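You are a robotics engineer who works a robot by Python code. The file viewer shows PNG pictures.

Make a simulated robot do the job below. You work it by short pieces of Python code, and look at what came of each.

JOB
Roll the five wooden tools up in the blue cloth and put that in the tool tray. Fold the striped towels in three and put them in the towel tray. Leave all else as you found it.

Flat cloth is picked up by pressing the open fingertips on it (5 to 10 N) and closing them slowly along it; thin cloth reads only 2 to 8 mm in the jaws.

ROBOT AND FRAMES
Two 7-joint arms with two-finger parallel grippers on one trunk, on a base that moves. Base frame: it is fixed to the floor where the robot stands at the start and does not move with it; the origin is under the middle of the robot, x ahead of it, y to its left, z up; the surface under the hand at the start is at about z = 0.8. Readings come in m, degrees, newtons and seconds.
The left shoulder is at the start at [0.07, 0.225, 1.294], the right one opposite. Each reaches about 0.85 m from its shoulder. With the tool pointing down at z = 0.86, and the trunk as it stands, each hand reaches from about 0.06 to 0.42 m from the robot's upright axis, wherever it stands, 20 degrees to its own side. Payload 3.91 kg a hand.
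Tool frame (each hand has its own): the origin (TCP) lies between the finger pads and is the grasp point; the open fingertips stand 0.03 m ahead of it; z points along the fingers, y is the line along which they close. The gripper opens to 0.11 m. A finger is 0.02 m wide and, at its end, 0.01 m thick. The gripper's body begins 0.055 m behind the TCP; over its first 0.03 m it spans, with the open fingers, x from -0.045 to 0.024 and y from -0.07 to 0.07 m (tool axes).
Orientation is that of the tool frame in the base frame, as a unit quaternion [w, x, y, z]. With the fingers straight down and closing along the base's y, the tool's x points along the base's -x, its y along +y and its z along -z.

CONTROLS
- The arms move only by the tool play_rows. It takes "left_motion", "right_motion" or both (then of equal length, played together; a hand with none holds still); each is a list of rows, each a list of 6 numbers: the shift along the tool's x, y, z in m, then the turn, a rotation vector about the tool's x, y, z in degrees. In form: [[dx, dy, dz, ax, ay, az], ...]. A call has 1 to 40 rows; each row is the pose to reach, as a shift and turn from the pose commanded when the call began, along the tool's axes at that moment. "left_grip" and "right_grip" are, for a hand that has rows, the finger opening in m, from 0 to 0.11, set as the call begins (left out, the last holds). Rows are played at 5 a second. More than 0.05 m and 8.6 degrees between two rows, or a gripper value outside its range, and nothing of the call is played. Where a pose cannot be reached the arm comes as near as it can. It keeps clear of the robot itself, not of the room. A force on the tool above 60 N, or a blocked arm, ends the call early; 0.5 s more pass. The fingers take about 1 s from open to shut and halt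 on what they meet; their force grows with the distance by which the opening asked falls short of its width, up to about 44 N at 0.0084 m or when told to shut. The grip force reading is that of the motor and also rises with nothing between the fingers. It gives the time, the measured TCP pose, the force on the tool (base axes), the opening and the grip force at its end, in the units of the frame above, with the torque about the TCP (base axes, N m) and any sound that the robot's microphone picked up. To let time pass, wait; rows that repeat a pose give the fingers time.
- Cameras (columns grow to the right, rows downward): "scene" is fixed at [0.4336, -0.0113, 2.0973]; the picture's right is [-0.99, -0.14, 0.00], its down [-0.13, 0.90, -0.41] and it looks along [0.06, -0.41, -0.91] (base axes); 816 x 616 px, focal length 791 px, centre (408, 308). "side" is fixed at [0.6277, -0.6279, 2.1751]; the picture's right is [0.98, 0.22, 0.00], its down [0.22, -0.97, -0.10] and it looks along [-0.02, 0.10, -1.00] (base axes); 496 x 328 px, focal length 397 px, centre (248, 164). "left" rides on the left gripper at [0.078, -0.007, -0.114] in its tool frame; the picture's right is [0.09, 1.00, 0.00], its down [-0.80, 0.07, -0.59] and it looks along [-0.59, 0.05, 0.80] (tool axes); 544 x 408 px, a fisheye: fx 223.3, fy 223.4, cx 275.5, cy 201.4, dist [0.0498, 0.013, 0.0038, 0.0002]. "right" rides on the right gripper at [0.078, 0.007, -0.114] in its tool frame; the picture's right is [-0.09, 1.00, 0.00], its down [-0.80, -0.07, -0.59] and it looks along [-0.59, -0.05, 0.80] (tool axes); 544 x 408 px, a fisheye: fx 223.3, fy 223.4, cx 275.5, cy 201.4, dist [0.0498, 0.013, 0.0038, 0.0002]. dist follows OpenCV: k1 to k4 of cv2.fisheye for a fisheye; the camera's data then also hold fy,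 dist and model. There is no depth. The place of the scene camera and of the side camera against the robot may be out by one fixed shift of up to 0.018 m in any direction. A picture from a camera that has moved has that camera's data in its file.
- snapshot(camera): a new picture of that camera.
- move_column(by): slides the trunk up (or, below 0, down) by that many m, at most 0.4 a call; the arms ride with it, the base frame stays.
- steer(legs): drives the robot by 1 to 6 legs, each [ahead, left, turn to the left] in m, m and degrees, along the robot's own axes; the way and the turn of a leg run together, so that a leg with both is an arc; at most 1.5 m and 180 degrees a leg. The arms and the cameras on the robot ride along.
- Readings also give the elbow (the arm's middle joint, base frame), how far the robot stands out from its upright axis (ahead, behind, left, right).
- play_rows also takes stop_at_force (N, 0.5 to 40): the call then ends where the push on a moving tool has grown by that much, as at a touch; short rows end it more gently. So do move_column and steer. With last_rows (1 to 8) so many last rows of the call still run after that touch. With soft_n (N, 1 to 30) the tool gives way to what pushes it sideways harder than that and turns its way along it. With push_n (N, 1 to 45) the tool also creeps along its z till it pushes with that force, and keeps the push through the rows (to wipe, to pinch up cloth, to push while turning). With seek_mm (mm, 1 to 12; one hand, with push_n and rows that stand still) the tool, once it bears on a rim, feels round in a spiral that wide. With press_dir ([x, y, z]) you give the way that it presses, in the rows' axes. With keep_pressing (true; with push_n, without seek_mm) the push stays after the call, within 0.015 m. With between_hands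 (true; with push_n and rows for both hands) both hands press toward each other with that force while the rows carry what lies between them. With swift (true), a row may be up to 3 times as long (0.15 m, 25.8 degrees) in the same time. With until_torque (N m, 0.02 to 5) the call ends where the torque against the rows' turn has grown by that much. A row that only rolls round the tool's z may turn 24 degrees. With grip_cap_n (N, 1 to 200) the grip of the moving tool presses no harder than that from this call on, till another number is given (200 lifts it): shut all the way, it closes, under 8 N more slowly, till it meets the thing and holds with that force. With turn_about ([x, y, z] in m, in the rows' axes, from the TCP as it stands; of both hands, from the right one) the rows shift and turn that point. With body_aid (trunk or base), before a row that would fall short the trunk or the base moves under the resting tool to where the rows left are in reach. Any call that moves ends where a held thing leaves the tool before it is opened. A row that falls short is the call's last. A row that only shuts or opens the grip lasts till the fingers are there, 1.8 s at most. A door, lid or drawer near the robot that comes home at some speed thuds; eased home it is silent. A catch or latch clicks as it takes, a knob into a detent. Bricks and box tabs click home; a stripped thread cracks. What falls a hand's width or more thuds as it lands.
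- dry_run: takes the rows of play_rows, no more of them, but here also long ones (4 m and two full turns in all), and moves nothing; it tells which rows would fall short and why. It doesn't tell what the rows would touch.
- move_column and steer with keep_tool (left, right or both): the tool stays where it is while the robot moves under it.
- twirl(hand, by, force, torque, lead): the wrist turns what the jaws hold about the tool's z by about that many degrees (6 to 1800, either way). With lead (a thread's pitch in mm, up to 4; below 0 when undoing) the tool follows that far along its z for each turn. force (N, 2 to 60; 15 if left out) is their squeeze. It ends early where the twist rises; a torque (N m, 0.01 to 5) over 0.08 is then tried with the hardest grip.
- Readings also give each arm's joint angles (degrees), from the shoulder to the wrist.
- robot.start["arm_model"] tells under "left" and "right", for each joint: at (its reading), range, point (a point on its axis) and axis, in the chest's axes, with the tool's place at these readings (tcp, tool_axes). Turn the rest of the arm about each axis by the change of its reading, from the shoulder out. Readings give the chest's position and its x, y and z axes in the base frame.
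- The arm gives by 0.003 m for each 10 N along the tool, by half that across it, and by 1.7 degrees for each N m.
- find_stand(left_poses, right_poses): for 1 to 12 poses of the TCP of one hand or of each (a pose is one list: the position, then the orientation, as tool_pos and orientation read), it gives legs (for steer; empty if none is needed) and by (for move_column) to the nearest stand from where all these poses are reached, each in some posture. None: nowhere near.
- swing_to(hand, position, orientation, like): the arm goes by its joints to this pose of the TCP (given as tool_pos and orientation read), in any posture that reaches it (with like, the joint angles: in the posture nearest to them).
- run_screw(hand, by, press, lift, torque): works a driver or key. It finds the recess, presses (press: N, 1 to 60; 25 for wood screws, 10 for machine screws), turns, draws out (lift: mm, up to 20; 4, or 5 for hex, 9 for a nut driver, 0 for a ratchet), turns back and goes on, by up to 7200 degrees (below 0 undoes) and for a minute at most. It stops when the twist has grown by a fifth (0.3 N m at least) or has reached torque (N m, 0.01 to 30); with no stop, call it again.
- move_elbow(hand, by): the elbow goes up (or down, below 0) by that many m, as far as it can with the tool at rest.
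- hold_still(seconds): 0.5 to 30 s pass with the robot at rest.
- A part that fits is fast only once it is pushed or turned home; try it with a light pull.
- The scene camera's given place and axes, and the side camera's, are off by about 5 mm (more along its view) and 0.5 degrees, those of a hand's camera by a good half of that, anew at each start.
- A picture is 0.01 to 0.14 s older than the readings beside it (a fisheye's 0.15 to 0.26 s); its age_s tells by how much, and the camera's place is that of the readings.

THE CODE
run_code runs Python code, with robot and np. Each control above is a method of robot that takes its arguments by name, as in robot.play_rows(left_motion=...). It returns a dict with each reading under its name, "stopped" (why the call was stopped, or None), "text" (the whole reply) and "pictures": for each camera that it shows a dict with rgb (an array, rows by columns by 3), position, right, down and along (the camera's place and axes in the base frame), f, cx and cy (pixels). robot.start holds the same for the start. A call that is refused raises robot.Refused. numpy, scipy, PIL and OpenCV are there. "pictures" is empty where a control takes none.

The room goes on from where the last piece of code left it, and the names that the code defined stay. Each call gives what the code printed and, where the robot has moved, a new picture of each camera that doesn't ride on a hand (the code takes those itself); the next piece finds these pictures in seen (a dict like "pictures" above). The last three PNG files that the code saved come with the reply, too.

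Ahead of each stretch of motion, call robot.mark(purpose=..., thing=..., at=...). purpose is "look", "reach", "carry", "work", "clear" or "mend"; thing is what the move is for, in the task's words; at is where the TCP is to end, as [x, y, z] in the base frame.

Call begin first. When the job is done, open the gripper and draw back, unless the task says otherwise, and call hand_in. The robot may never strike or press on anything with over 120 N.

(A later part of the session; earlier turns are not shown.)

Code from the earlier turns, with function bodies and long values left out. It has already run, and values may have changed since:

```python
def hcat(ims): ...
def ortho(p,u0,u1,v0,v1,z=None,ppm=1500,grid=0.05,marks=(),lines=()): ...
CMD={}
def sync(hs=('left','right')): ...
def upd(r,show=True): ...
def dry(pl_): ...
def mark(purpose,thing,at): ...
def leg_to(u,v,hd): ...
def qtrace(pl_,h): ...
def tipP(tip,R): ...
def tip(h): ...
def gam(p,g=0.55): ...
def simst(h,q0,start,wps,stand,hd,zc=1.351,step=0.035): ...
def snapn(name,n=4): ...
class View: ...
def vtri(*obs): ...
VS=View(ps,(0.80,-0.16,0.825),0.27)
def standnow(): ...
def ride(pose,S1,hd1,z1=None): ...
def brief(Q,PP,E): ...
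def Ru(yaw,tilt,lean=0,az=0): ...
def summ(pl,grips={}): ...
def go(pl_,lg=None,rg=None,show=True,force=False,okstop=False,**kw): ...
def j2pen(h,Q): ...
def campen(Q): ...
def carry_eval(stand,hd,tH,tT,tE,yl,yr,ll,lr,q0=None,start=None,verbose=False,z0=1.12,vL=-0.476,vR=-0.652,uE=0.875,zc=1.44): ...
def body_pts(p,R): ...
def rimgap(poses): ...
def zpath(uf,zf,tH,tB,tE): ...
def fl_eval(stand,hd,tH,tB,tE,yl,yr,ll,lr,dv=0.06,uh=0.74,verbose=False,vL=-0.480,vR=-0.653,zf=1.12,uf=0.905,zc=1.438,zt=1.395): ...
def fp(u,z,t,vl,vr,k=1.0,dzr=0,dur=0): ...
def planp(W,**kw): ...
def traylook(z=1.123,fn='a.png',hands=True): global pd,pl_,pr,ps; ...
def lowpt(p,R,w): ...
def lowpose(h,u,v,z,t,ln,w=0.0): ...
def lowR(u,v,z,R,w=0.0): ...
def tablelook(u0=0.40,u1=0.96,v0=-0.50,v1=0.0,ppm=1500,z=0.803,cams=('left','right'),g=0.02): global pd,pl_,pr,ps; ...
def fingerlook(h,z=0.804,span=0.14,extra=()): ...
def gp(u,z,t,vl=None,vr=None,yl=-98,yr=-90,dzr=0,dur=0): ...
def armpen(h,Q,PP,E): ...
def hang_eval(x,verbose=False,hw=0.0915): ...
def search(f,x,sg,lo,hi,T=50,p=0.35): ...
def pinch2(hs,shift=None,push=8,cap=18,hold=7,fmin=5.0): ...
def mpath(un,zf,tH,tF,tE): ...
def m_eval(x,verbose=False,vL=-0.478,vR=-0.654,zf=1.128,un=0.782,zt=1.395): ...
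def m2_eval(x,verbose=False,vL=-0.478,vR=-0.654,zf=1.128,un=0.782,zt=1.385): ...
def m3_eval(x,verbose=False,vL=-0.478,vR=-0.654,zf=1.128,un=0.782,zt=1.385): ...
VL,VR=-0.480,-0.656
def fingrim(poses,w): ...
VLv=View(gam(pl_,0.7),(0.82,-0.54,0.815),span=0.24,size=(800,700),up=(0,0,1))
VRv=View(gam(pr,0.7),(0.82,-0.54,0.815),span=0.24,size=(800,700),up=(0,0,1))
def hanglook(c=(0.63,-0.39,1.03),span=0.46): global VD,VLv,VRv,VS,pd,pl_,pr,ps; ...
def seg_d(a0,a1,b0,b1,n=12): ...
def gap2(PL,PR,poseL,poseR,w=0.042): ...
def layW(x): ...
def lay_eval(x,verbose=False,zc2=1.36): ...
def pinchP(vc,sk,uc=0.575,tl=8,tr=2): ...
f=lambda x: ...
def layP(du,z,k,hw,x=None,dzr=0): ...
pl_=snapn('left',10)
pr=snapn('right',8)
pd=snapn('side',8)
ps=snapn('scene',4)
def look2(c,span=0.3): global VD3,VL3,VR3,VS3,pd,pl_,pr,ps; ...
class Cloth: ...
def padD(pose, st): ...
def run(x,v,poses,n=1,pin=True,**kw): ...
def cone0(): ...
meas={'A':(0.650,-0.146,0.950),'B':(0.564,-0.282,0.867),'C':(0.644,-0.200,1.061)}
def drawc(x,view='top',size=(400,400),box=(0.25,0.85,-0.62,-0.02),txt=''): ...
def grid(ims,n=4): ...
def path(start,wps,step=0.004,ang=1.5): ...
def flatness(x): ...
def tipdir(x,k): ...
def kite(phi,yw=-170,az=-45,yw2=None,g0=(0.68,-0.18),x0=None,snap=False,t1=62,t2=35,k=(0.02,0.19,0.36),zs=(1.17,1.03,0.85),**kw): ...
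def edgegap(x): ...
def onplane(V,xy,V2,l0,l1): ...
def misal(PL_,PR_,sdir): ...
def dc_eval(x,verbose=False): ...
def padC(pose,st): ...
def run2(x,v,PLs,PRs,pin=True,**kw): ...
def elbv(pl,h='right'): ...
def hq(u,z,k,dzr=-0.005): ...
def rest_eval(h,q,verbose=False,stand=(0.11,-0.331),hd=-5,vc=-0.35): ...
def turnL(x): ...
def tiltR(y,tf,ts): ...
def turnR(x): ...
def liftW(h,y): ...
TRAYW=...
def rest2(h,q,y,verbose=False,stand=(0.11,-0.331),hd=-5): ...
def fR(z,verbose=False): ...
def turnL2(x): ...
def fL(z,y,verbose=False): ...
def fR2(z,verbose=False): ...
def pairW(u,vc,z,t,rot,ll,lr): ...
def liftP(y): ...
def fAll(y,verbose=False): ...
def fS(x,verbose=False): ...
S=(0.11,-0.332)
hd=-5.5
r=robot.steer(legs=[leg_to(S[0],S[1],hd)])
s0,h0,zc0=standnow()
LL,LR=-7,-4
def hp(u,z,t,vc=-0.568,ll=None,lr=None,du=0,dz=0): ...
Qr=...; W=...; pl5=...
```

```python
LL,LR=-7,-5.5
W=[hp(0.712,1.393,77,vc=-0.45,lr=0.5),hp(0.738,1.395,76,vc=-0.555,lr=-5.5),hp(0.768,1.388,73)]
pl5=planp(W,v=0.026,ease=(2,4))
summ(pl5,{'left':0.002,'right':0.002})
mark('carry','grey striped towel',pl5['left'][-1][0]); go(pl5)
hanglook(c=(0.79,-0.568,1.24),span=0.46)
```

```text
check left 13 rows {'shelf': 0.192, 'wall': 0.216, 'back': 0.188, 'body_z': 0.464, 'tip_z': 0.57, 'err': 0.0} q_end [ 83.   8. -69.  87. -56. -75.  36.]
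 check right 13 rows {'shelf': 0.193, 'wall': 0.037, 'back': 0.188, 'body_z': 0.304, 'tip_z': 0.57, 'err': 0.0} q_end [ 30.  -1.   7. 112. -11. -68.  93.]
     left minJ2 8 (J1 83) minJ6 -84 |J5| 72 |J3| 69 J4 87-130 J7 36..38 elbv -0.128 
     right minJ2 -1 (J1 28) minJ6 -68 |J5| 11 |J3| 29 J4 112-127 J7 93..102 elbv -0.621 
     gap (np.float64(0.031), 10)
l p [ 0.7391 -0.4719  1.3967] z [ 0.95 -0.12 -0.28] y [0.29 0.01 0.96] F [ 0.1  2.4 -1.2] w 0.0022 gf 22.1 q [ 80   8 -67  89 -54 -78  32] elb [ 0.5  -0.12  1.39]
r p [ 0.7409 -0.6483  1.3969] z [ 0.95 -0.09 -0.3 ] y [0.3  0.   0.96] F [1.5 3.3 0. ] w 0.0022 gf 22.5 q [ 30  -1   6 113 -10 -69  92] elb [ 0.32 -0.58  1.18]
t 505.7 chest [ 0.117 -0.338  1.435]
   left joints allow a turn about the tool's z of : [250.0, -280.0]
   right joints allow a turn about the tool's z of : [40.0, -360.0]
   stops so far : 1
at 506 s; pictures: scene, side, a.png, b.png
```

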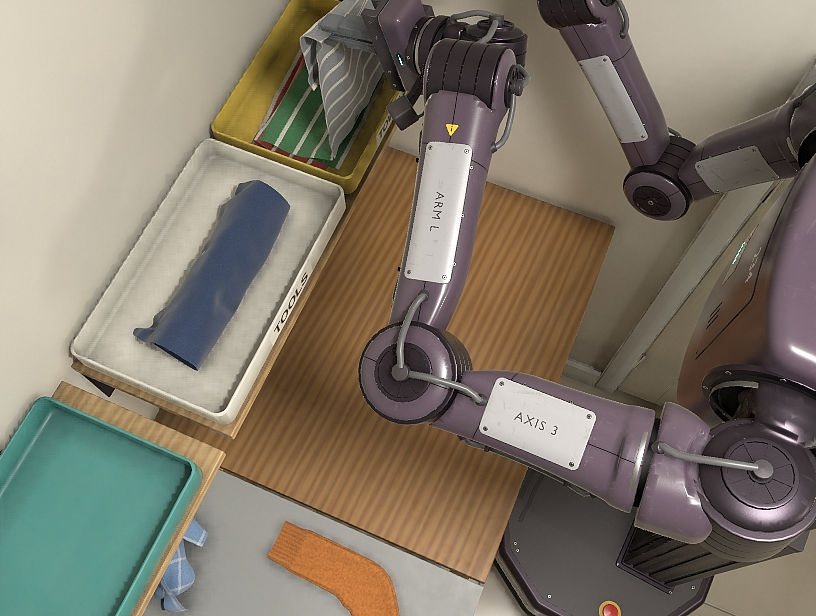

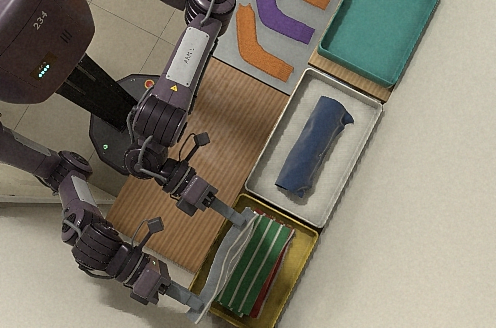

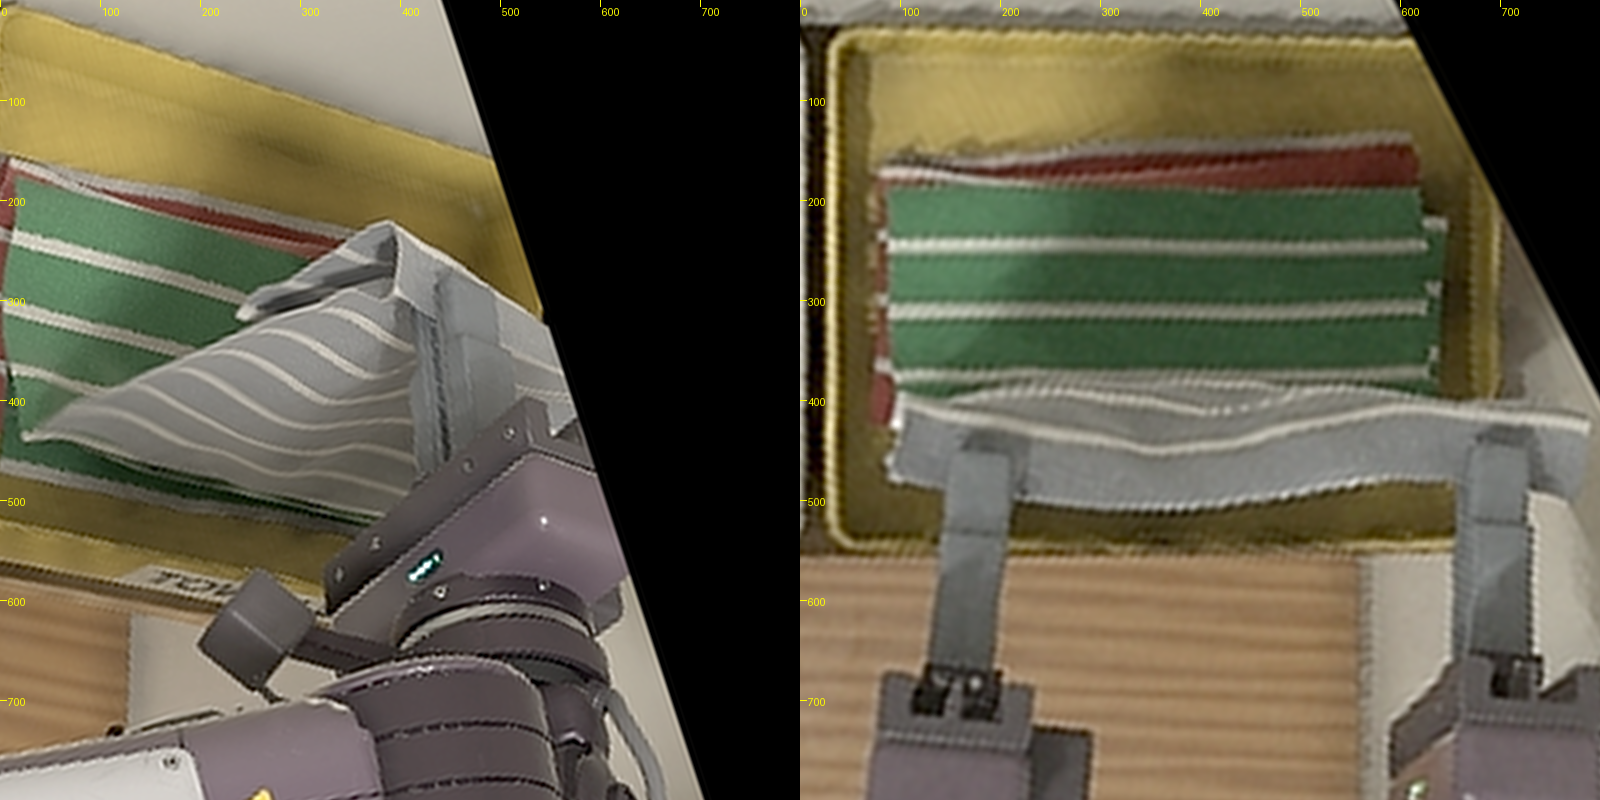

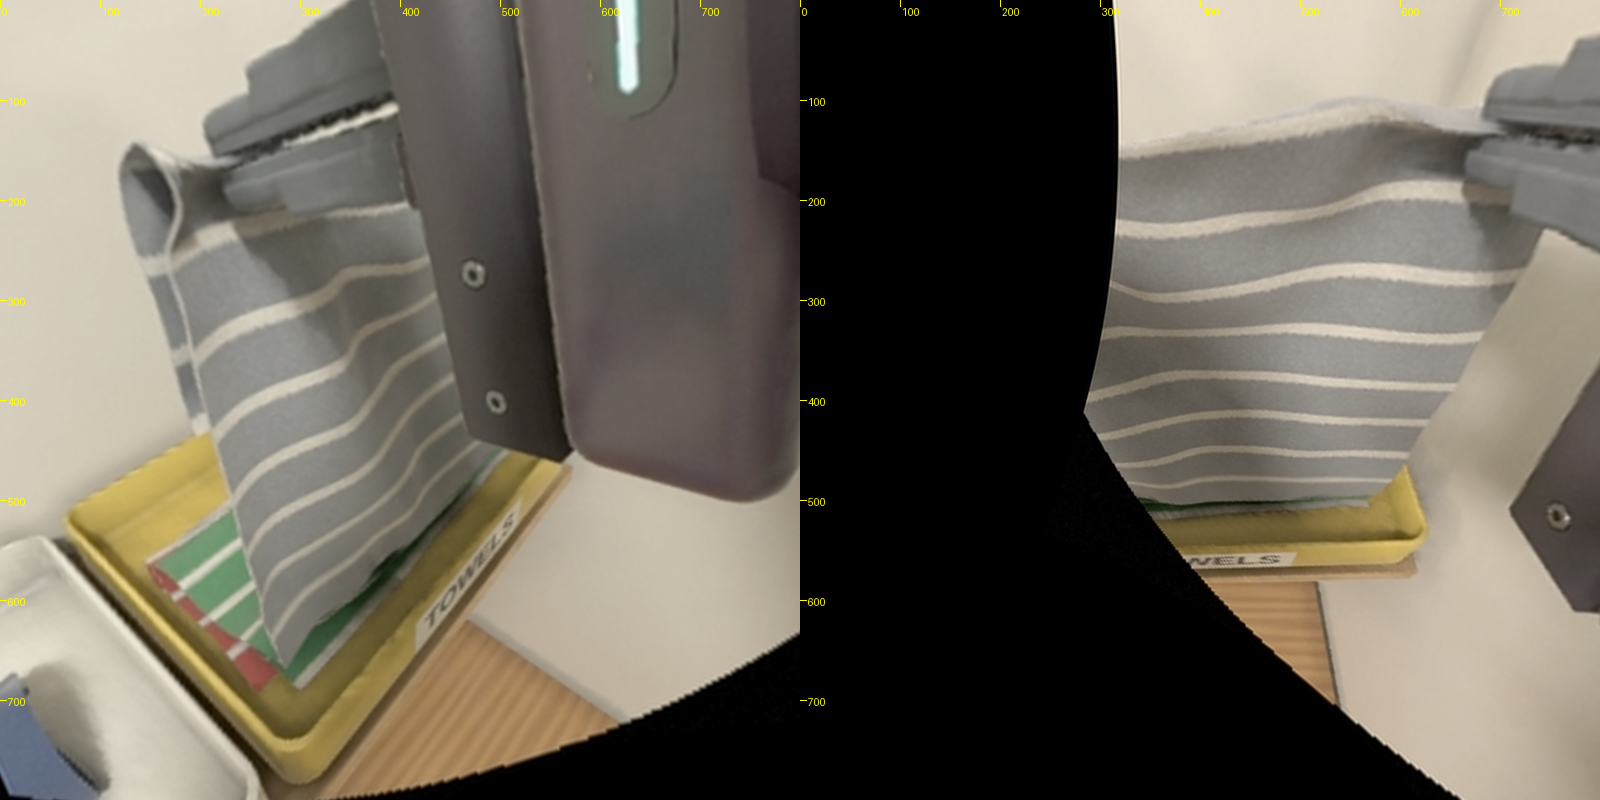

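```python
print('BL',vtri((VS,22,437),(VLv,283,665)))
c,d=VRv.ray(569,505)
for z in(1.16,1.17,1.18): print('BR',z,(c+d*(z-c[2])/d[2]).round(4))
c,d=VRv.ray(380,504)
for z in(1.16,1.17,1.18): print('Bmid',z,(c+d*(z-c[2])/d[2]).round(4))
upd(robot.snapshot(camera='left'),False)
for h in('left','right'): p,R=meas(h); print(h,(p+R[:,2]*.03).round(4),tip(h).round(4))
V1=View(gam(pl_,0.9),(0.785,-0.46,1.15),span=0.16,size=(800,800),up=(0,0,1)); V2=View(gam(ps,0.9),(0.785,-0.47,1.15),span=0.14,size=(800,800),up=(1,0,0))
V3=View(gam(pr,0.9),(0.785,-0.62,1.15),span=0.2,size=(800,800),up=(0,0,1))
hcat([V1.im,V2.im]).save('a.png'); V3.im.save('b.png')
```

```text
BL (array([ 0.7732, -0.4484,  1.146 ]), np.float64(0.0013))
BR 1.16 [ 0.7572 -0.6827  1.16  ]
BR 1.17 [ 0.753  -0.6783  1.17  ]
BR 1.18 [ 0.7489 -0.674   1.18  ]
Bmid 1.16 [ 0.7617 -0.5535  1.16  ]
Bmid 1.17 [ 0.7574 -0.5538  1.17  ]
Bmid 1.18 [ 0.753  -0.5542  1.18  ]
left [ 0.7677 -0.4754  1.3882] [ 0.768 -0.48   1.388]
right [ 0.7695 -0.6511  1.388 ] [ 0.768 -0.656  1.388]
at 507 s; pictures: a.png, b.png
```

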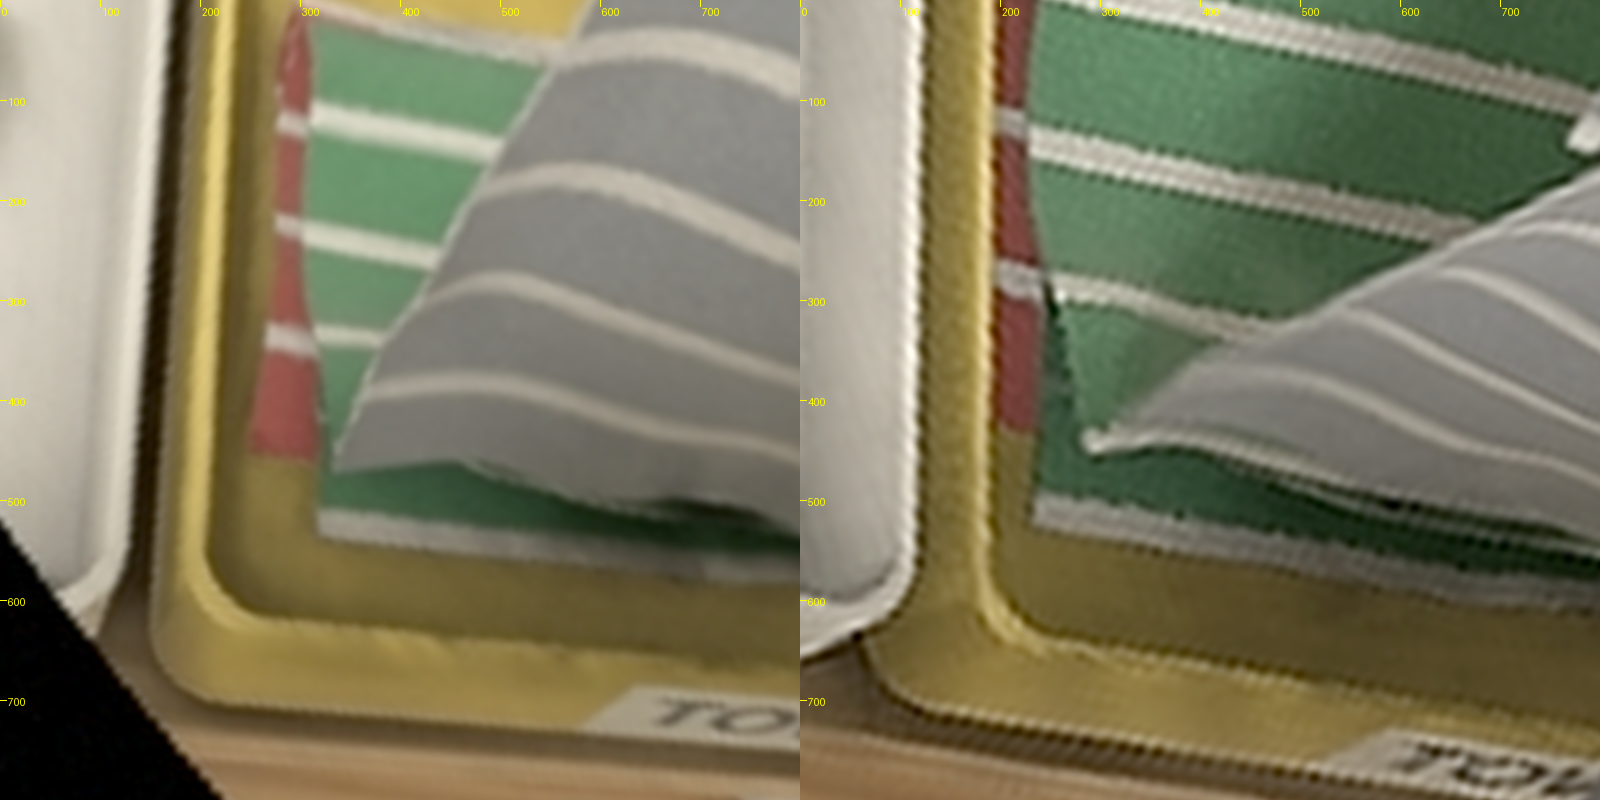

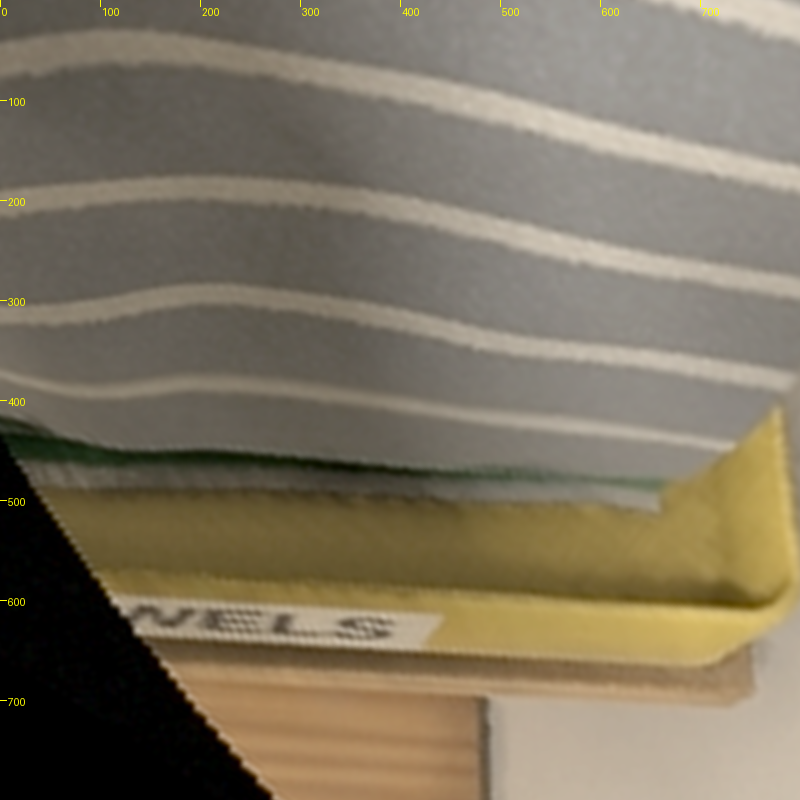

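```python
W=[hp(0.798,1.362,69),hp(0.83,1.330,64),hp(0.908,1.238,52)]
pl6=planp(W,v=0.015,ease=(2,3))
summ(pl6,{'left':0.002,'right':0.002}); print(len(pl6['left']),rimgap(pl6['left']),rimgap(pl6['right']))
mark('work','grey striped towel',pl6['left'][-1][0]); go(pl6)
def stacklook():
    global ps,pd,pl_,pr,V1,V2,V3,V4
    ps=snapn('scene',4); pd=snapn('side',4); pl_=snapn('left',4); pr=snapn('right',4)
    V1=View(gam(pl_,0.9),(0.85,-0.48,1.17),span=0.26,size=(800,800),up=(0,0,1)); V2=View(gam(ps,0.9),(0.85,-0.50,1.17),span=0.24,size=(800,800),up=(1,0,0))
    V3=View(gam(pr,0.9),(0.85,-0.63,1.17),span=0.28,size=(800,800),up=(0,0,1))
    hcat([V1.im,V3.im]).save('a.png'); hcat([V2.im,ortho(gam(pd,0.9),0.71,0.97,-0.74,-0.40,z=1.14,ppm=2300,grid=0.02)]).save('b.png')
stacklook()
```

```text
check left 16 rows {'shelf': 0.071, 'wall': 0.216, 'back': 0.044, 'body_z': 0.431, 'tip_z': 0.429, 'err': 0.0} q_end [ 83.  -8. -74.  33. -37. -41.  13.]
 check right 16 rows {'shelf': 0.071, 'wall': 0.037, 'back': 0.044, 'body_z': 0.326, 'tip_z': 0.429, 'err': 0.0} q_end [ 49.   3.  -1.  64.  -4. -60.  91.]
     left minJ2 -8 (J1 83) minJ6 -76 |J5| 52 |J3| 74 J4 33-86 J7 13..31 elbv -0.208 
     right minJ2 -2 (J1 30) minJ6 -68 |J5| 11 |J3| 8 J4 64-111 J7 91..92 elbv -0.604 
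     gap (np.float64(0.031), 9)
16 0.07108784161633447 0.07799356025717999
l p [ 0.8841 -0.4722  1.2567] z [ 0.78 -0.12 -0.61] y [0.61 0.   0.79] F [-1.   3.6 -0.6] w 0.0022 gf 22.4 q [ 82  -5 -74  39 -39 -43  15] elb [ 0.49 -0.19  1.4 ]
r p [ 0.8855 -0.6487  1.2564] z [ 0.78 -0.1  -0.62] y [0.62 0.   0.79] F [ 0.1  1.7 -0.6] w 0.0022 gf 22.7 q [ 48   3  -2  66  -3 -61  92] elb [ 0.39 -0.6   1.25]
t 511.0 chest [ 0.119 -0.338  1.436]
   left joints allow a turn about the tool's z of : [250.0, -160.0]
   right joints allow a turn about the tool's z of : [100.0, -360.0]
   stops so far : 1
at 511 s; pictures: scene, side, a.png, b.png
```

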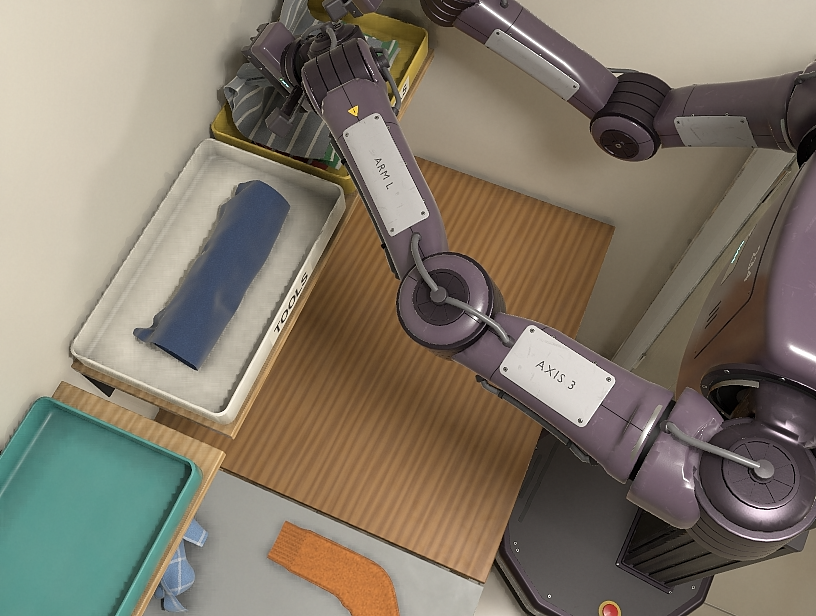

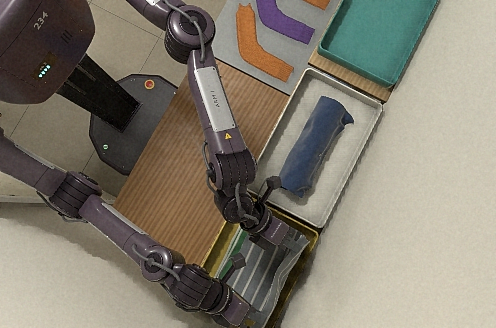

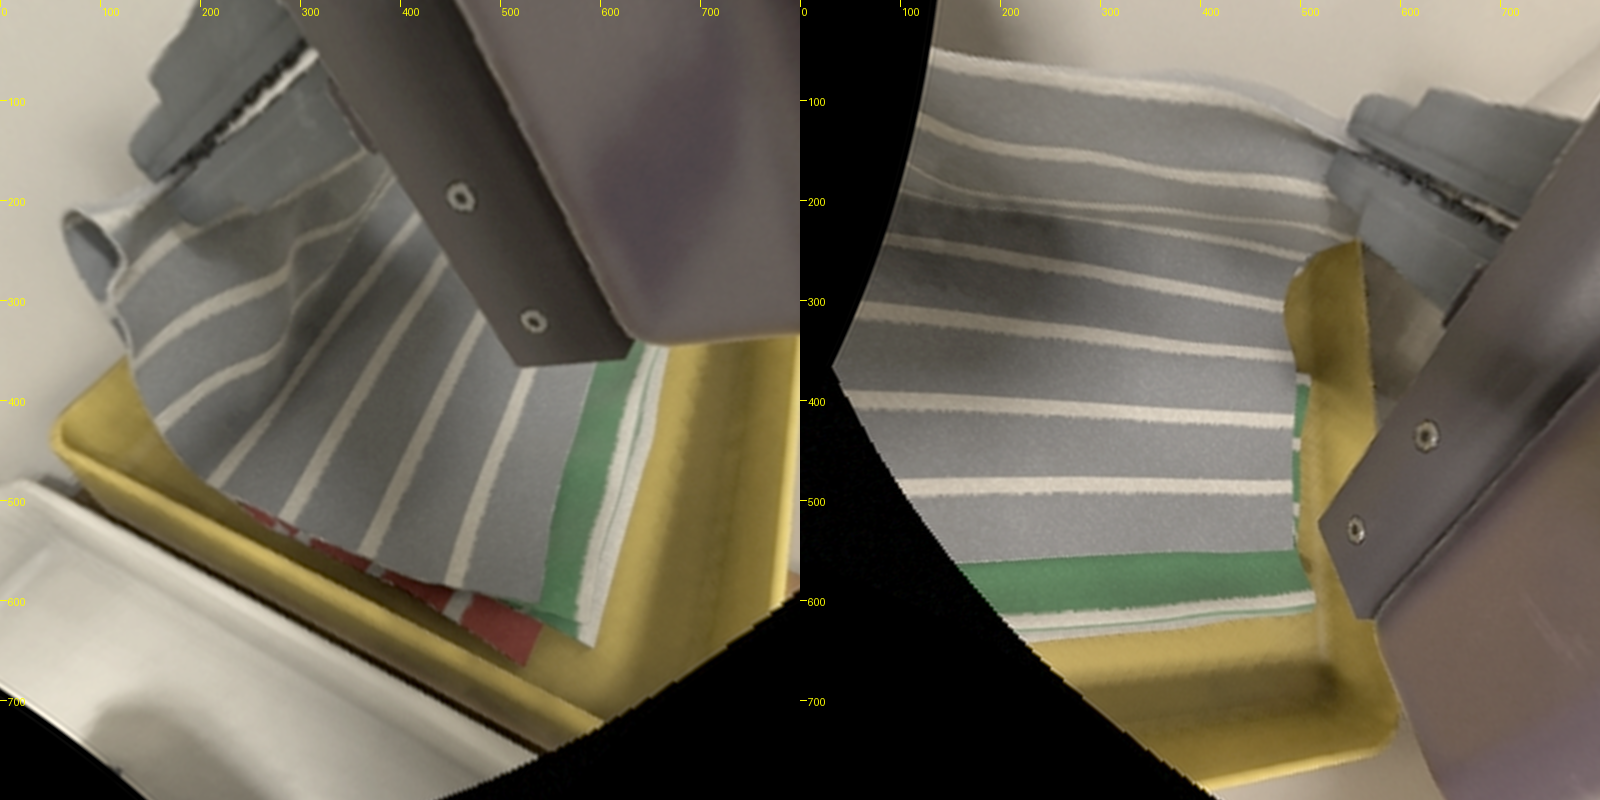

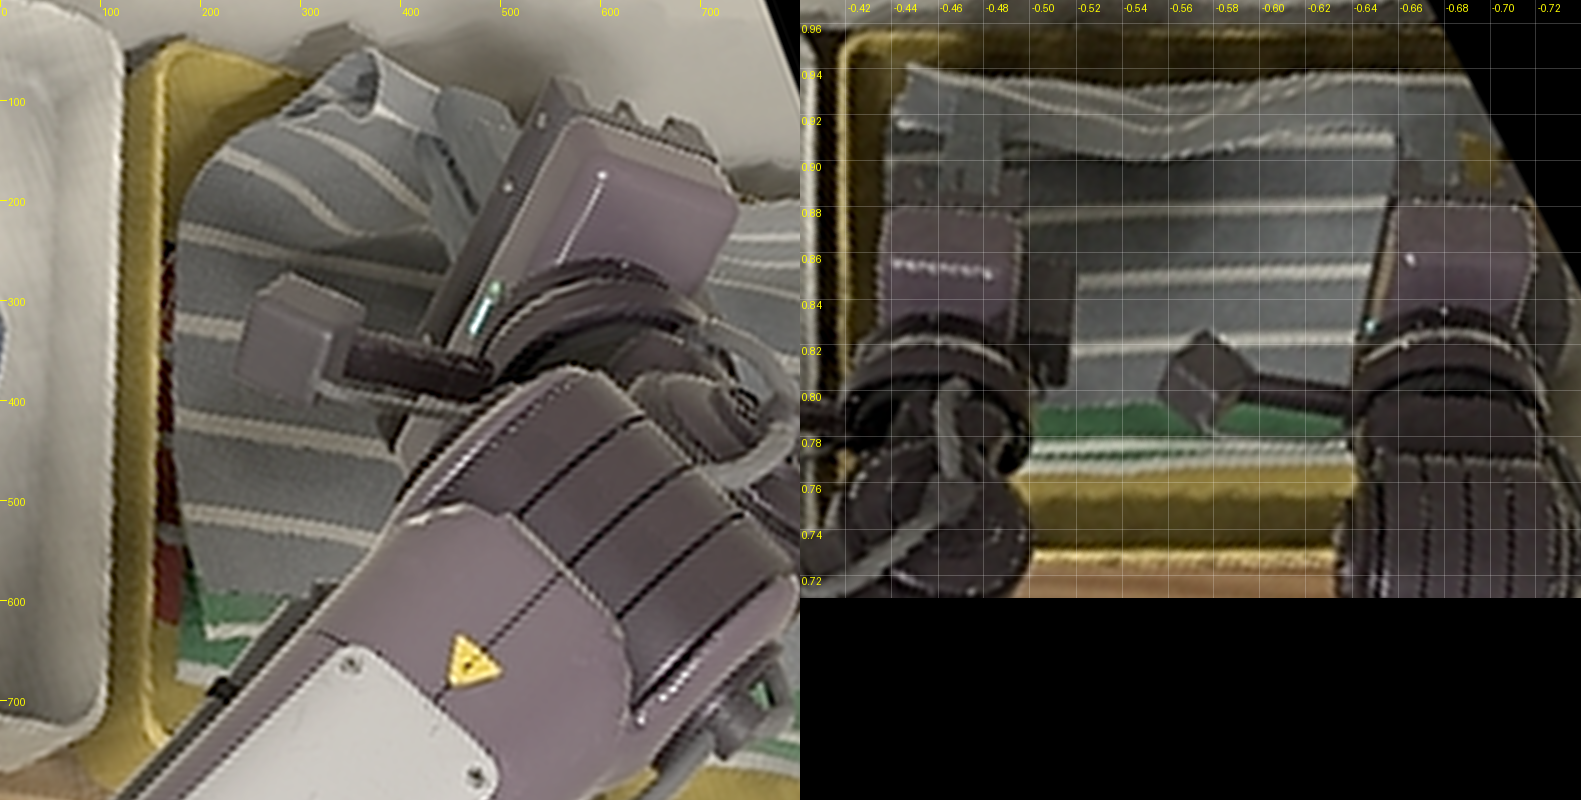

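```python
hcat([ortho(gam(p,0.9),0.74,0.96,-0.72,-0.42,z=1.138,ppm=2300,grid=0.02) for p in(pl_,pr)]).save('c.png')
W=[hp(0.886,1.238,49,du=0.004),hp(0.862,1.230,46,du=0.006),hp(0.831,1.201,40,du=0.007),hp(0.809,1.164,33,du=0.007)]
pl7=planp(W,v=0.017,ease=(2,3))
summ(pl7,{'left':0.002,'right':0.002}); print(len(pl7['left']),rimgap(pl7['left']),rimgap(pl7['right']),fingrim(pl7['left'],0.02),fingrim(pl7['right'],0.02)); print(dry(pl7))
```

```text
check left 10 rows {'shelf': 0.0, 'wall': 0.216, 'back': 0.05, 'body_z': 0.393, 'tip_z': 0.357, 'err': 0.0} q_end [ 75.  -6. -62.  44. -61. -49.  26.]
 check right 10 rows {'shelf': 0.0, 'wall': 0.037, 'back': 0.049, 'body_z': 0.355, 'tip_z': 0.357, 'err': 0.0} q_end [ 39.   3.   0.  76.  -6. -81.  91.]
     left minJ2 -7 (J1 82) minJ6 -50 |J5| 61 |J3| 73 J4 36-47 J7 14..26 elbv -0.203 
     right minJ2 3 (J1 48) minJ6 -81 |J5| 6 |J3| 1 J4 66-77 J7 91..92 elbv -0.605 
     gap (np.float64(0.029), 9)
10 0.04332540403484287 0.04025763270822351 0.040074538483586775 0.03904603801632833
every row is in reach
at 511 s; pictures: scene, side, c.png
```

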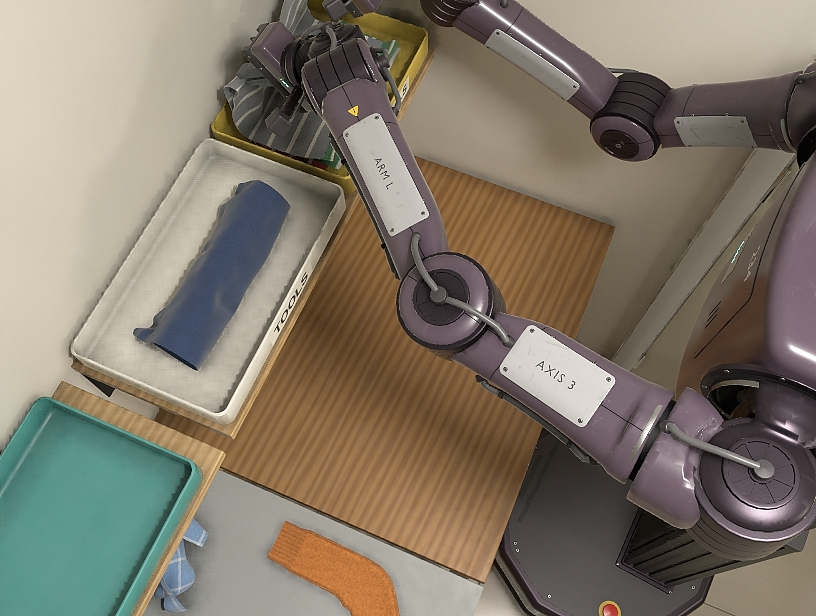

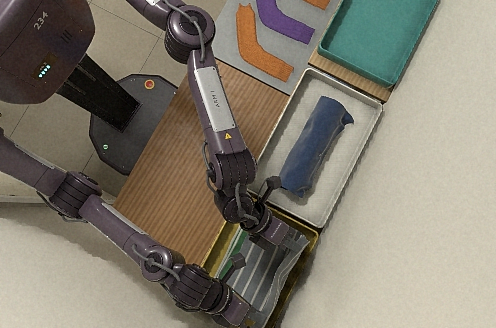

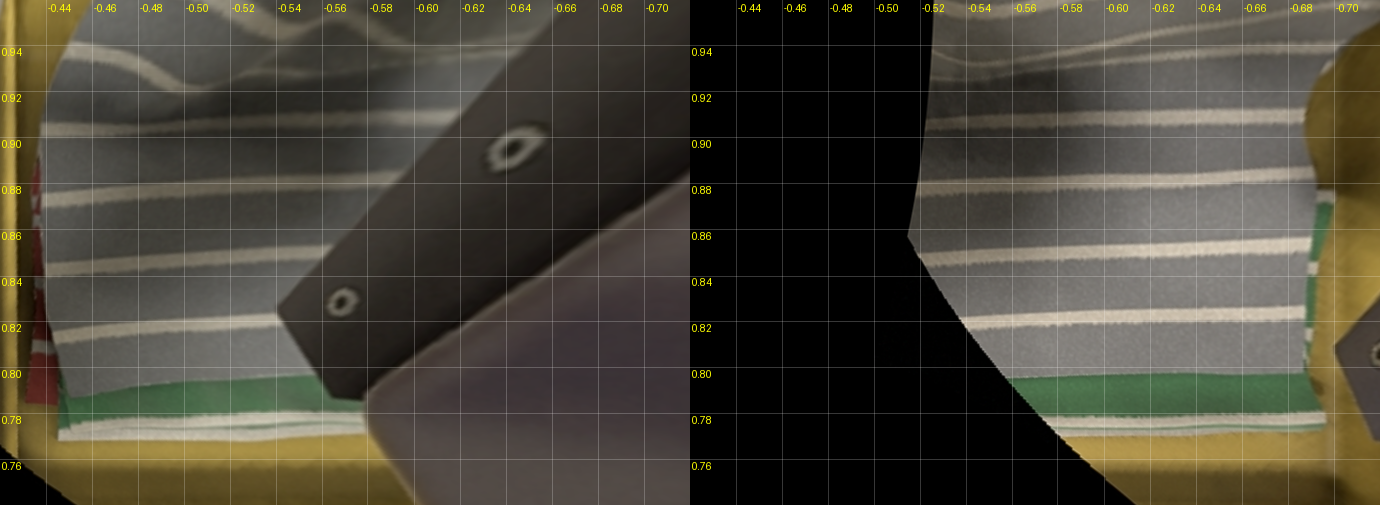

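```python
mark('work','grey striped towel',pl7['left'][-1][0]); go(pl7)
stacklook()
```

```text
l p [ 0.7922 -0.4718  1.1891] z [ 0.54 -0.12 -0.83] y [0.84 0.   0.54] F [ 0.1  4.6 -1.1] w 0.0022 gf 21.8 q [ 74  -4 -61  47 -62 -50  27] elb [ 0.49 -0.19  1.36]
r p [ 0.8002 -0.6485  1.1893] z [ 0.54 -0.09 -0.83] y [0.84 0.   0.55] F [ 2.8  1.2 -0.6] w 0.0022 gf 22.6 q [ 38   3  -1  77  -4 -82  90] elb [ 0.36 -0.6   1.21]
t 513.8 chest [ 0.118 -0.338  1.436]
   left joints allow a turn about the tool's z of : [260.0, -210.0]
   right joints allow a turn about the tool's z of : [160.0, -360.0]
   stops so far : 1
at 514 s; pictures: scene, side, a.png, b.png
```

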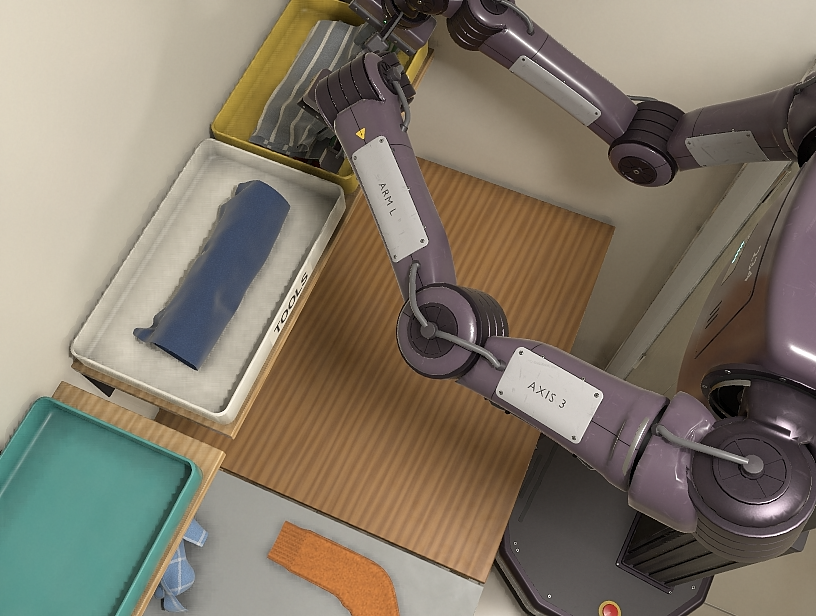

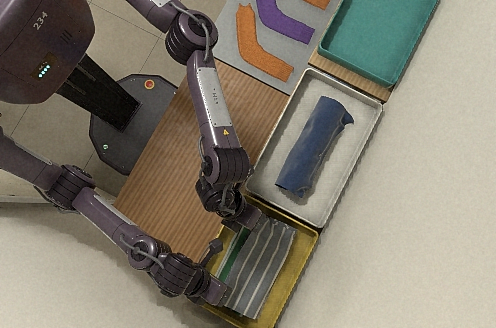

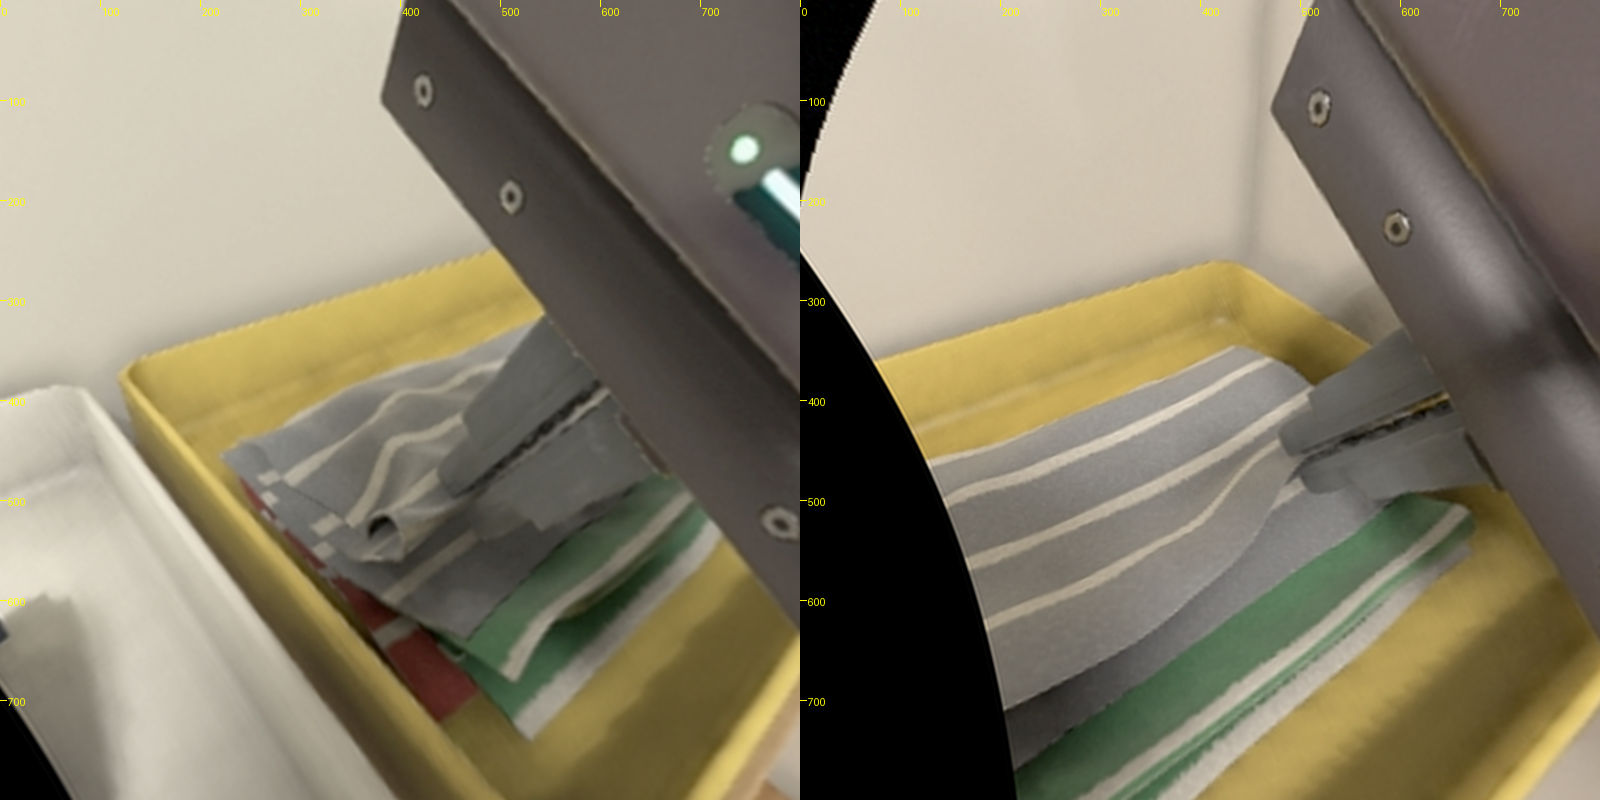

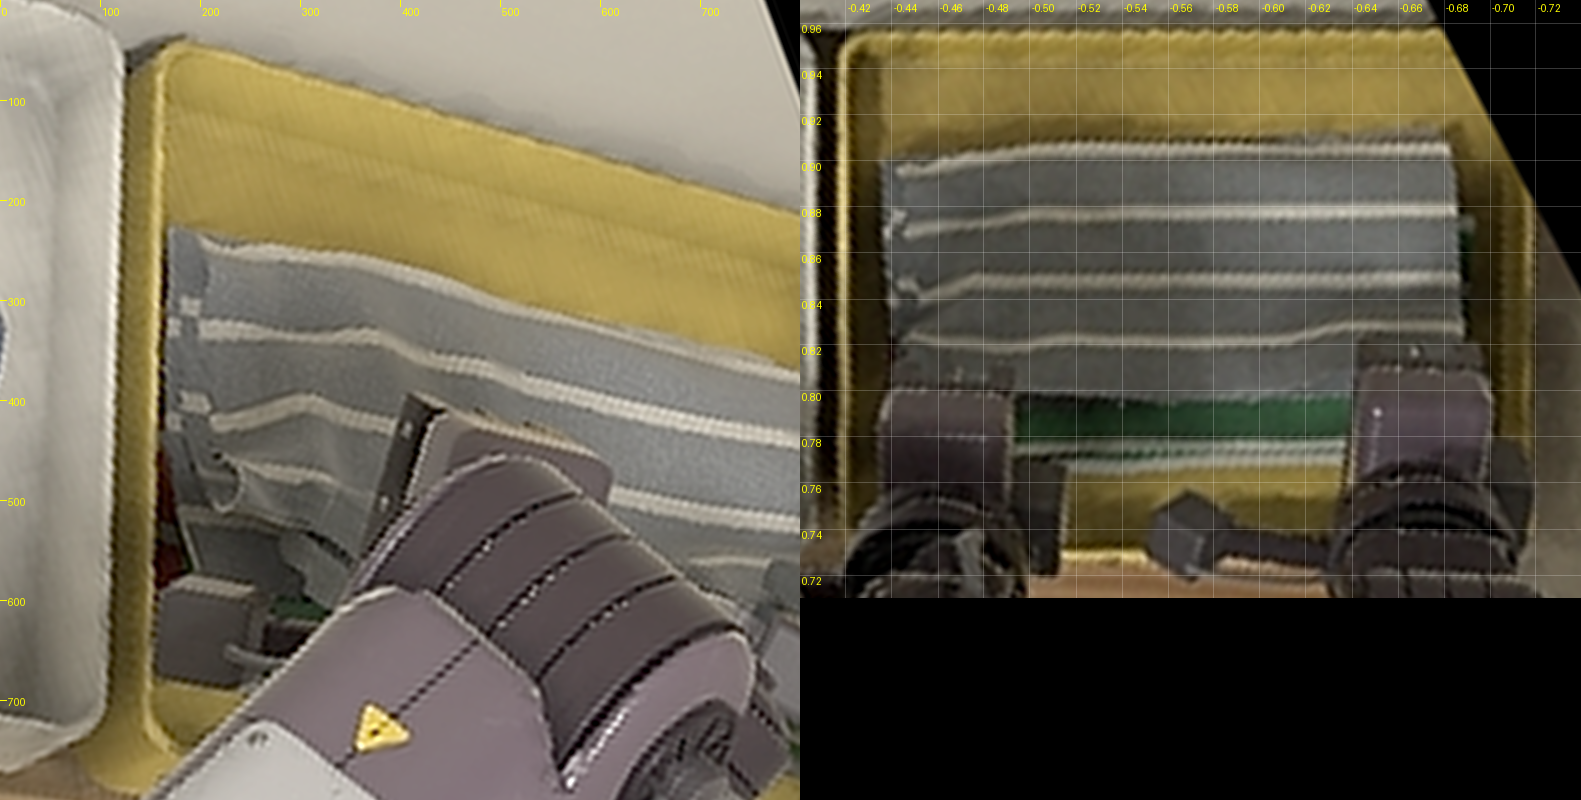

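```python
pl8=planp([hp(0.804,1.154,48,du=0.007)],v=0.008,w=5,ease=(1.2,1.5))
summ(pl8,{'left':0.016,'right':0.016}); print(len(pl8['left']),[round(f(pl8[h]),3) for h in pl8 for f in(rimgap,lambda p:fingrim(p,0.016))])
for h in pl8: print(h,lowpt(*pl8[h][-1],0.016).round(4))
keep=dict(CMD)
for h in pl8: CMD[h]=pl8[h][-1]
Wr=[hp(0.776,1.181,49,du=0.007),hp(0.738,1.218,54,du=0.005),hp(0.695,1.245,62)]
pl9=planp(Wr,v=0.02,ease=(2.5,2))
for h in pl9: pl9[h]=[CMD[h]]*4+pl9[h]
CMD.update(keep)
summ({h:pl8[h]+pl9[h] for h in pl8},{'left':0.016,'right':0.016}); print(len(pl9['left']),[round(f(pl9[h]),3) for h in pl9 for f in(rimgap,lambda p:fingrim(p,0.016))])
```

```text
check left 4 rows {'shelf': 0.0, 'wall': 0.216, 'back': 0.137, 'body_z': 0.355, 'tip_z': 0.34, 'err': 0.0} q_end [ 71.   3. -76.  64. -44. -55.  28.]
 check right 4 rows {'shelf': 0.0, 'wall': 0.037, 'back': 0.13, 'body_z': 0.317, 'tip_z': 0.34, 'err': 0.0} q_end [ 27.   3.   2.  87.  -4. -65.  90.]
     left minJ2 -4 (J1 73) minJ6 -55 |J5| 58 |J3| 76 J4 49-64 J7 27..28 elbv -0.182 
     right minJ2 3 (J1 27) minJ6 -78 |J5| 4 |J3| 2 J4 79-87 J7 89..90 elbv -0.600 
     gap (np.float64(0.029), 0)
4 [np.float64(0.025), np.float64(0.04), np.float64(0.02), np.float64(0.039)]
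left [ 0.7929 -0.4701  1.1398]
right [ 0.7997 -0.646   1.14  ]
 check left 18 rows {'shelf': 0.0, 'wall': 0.216, 'back': 0.137, 'body_z': 0.355, 'tip_z': 0.34, 'err': 0.0} q_end [ 65.   7. -69.  95. -60. -84.  42.]
 check right 18 rows {'shelf': 0.0, 'wall': 0.037, 'back': 0.13, 'body_z': 0.283, 'tip_z': 0.34, 'err': 0.0} q_end [  7.  -7.  12. 122. -13. -67.  88.]
     left minJ2 -4 (J1 73) minJ6 -84 |J5| 60 |J3| 76 J4 49-95 J7 27..42 elbv -0.182 
     right minJ2 -7 (J1 7) minJ6 -78 |J5| 13 |J3| 12 J4 79-122 J7 88..90 elbv -0.600 
     gap (np.float64(0.029), 0)
14 [np.float64(0.025), np.float64(0.024), np.float64(0.02), np.float64(0.028)]
at 514 s; pictures: none, as the robot has not moved
```

```python
mark('carry','grey striped towel',pl8['left'][-1][0]); go(pl8,show=False)
Wr=[hp(0.776,1.181,49,du=0.007),hp(0.740,1.218,54,du=0.005,lr=-6.5),hp(0.705,1.245,60,lr=-7.5)]
pl9=planp(Wr,v=0.02,ease=(2.5,2))
for h in pl9: pl9[h]=[CMD[h]]*3+pl9[h]
mark('clear','grey striped towel',pl9['left'][-1][0]); go(pl9,lg=0.016,rg=0.016)
traylook(z=1.14,fn='c.png')
```

```text
l p [ 0.6789 -0.4721  1.2596] z [ 0.86 -0.12 -0.49] y [ 0.5  -0.    0.87] F [ 0.4  3.6 -1.5] w 0.0163 gf 0.0 q [ 64   7 -66  94 -65 -82  44] elb [ 0.48 -0.13  1.31]
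r p [ 0.6801 -0.6476  1.2606] z [ 0.86 -0.13 -0.5 ] y [0.5  0.01 0.86] F [ 3.5  2.4 -1. ] w 0.0163 gf 0.1 q [  9   3   4 120  -6 -69  93] elb [ 0.22 -0.59  1.14]
t 519.5 chest [ 0.116 -0.338  1.436]
   left joints allow a turn about the tool's z of : [280.0, -280.0]
   right joints allow a turn about the tool's z of : [50.0, -360.0]
   stops so far : 1
at 520 s; pictures: scene, side, c.png, b.png
```

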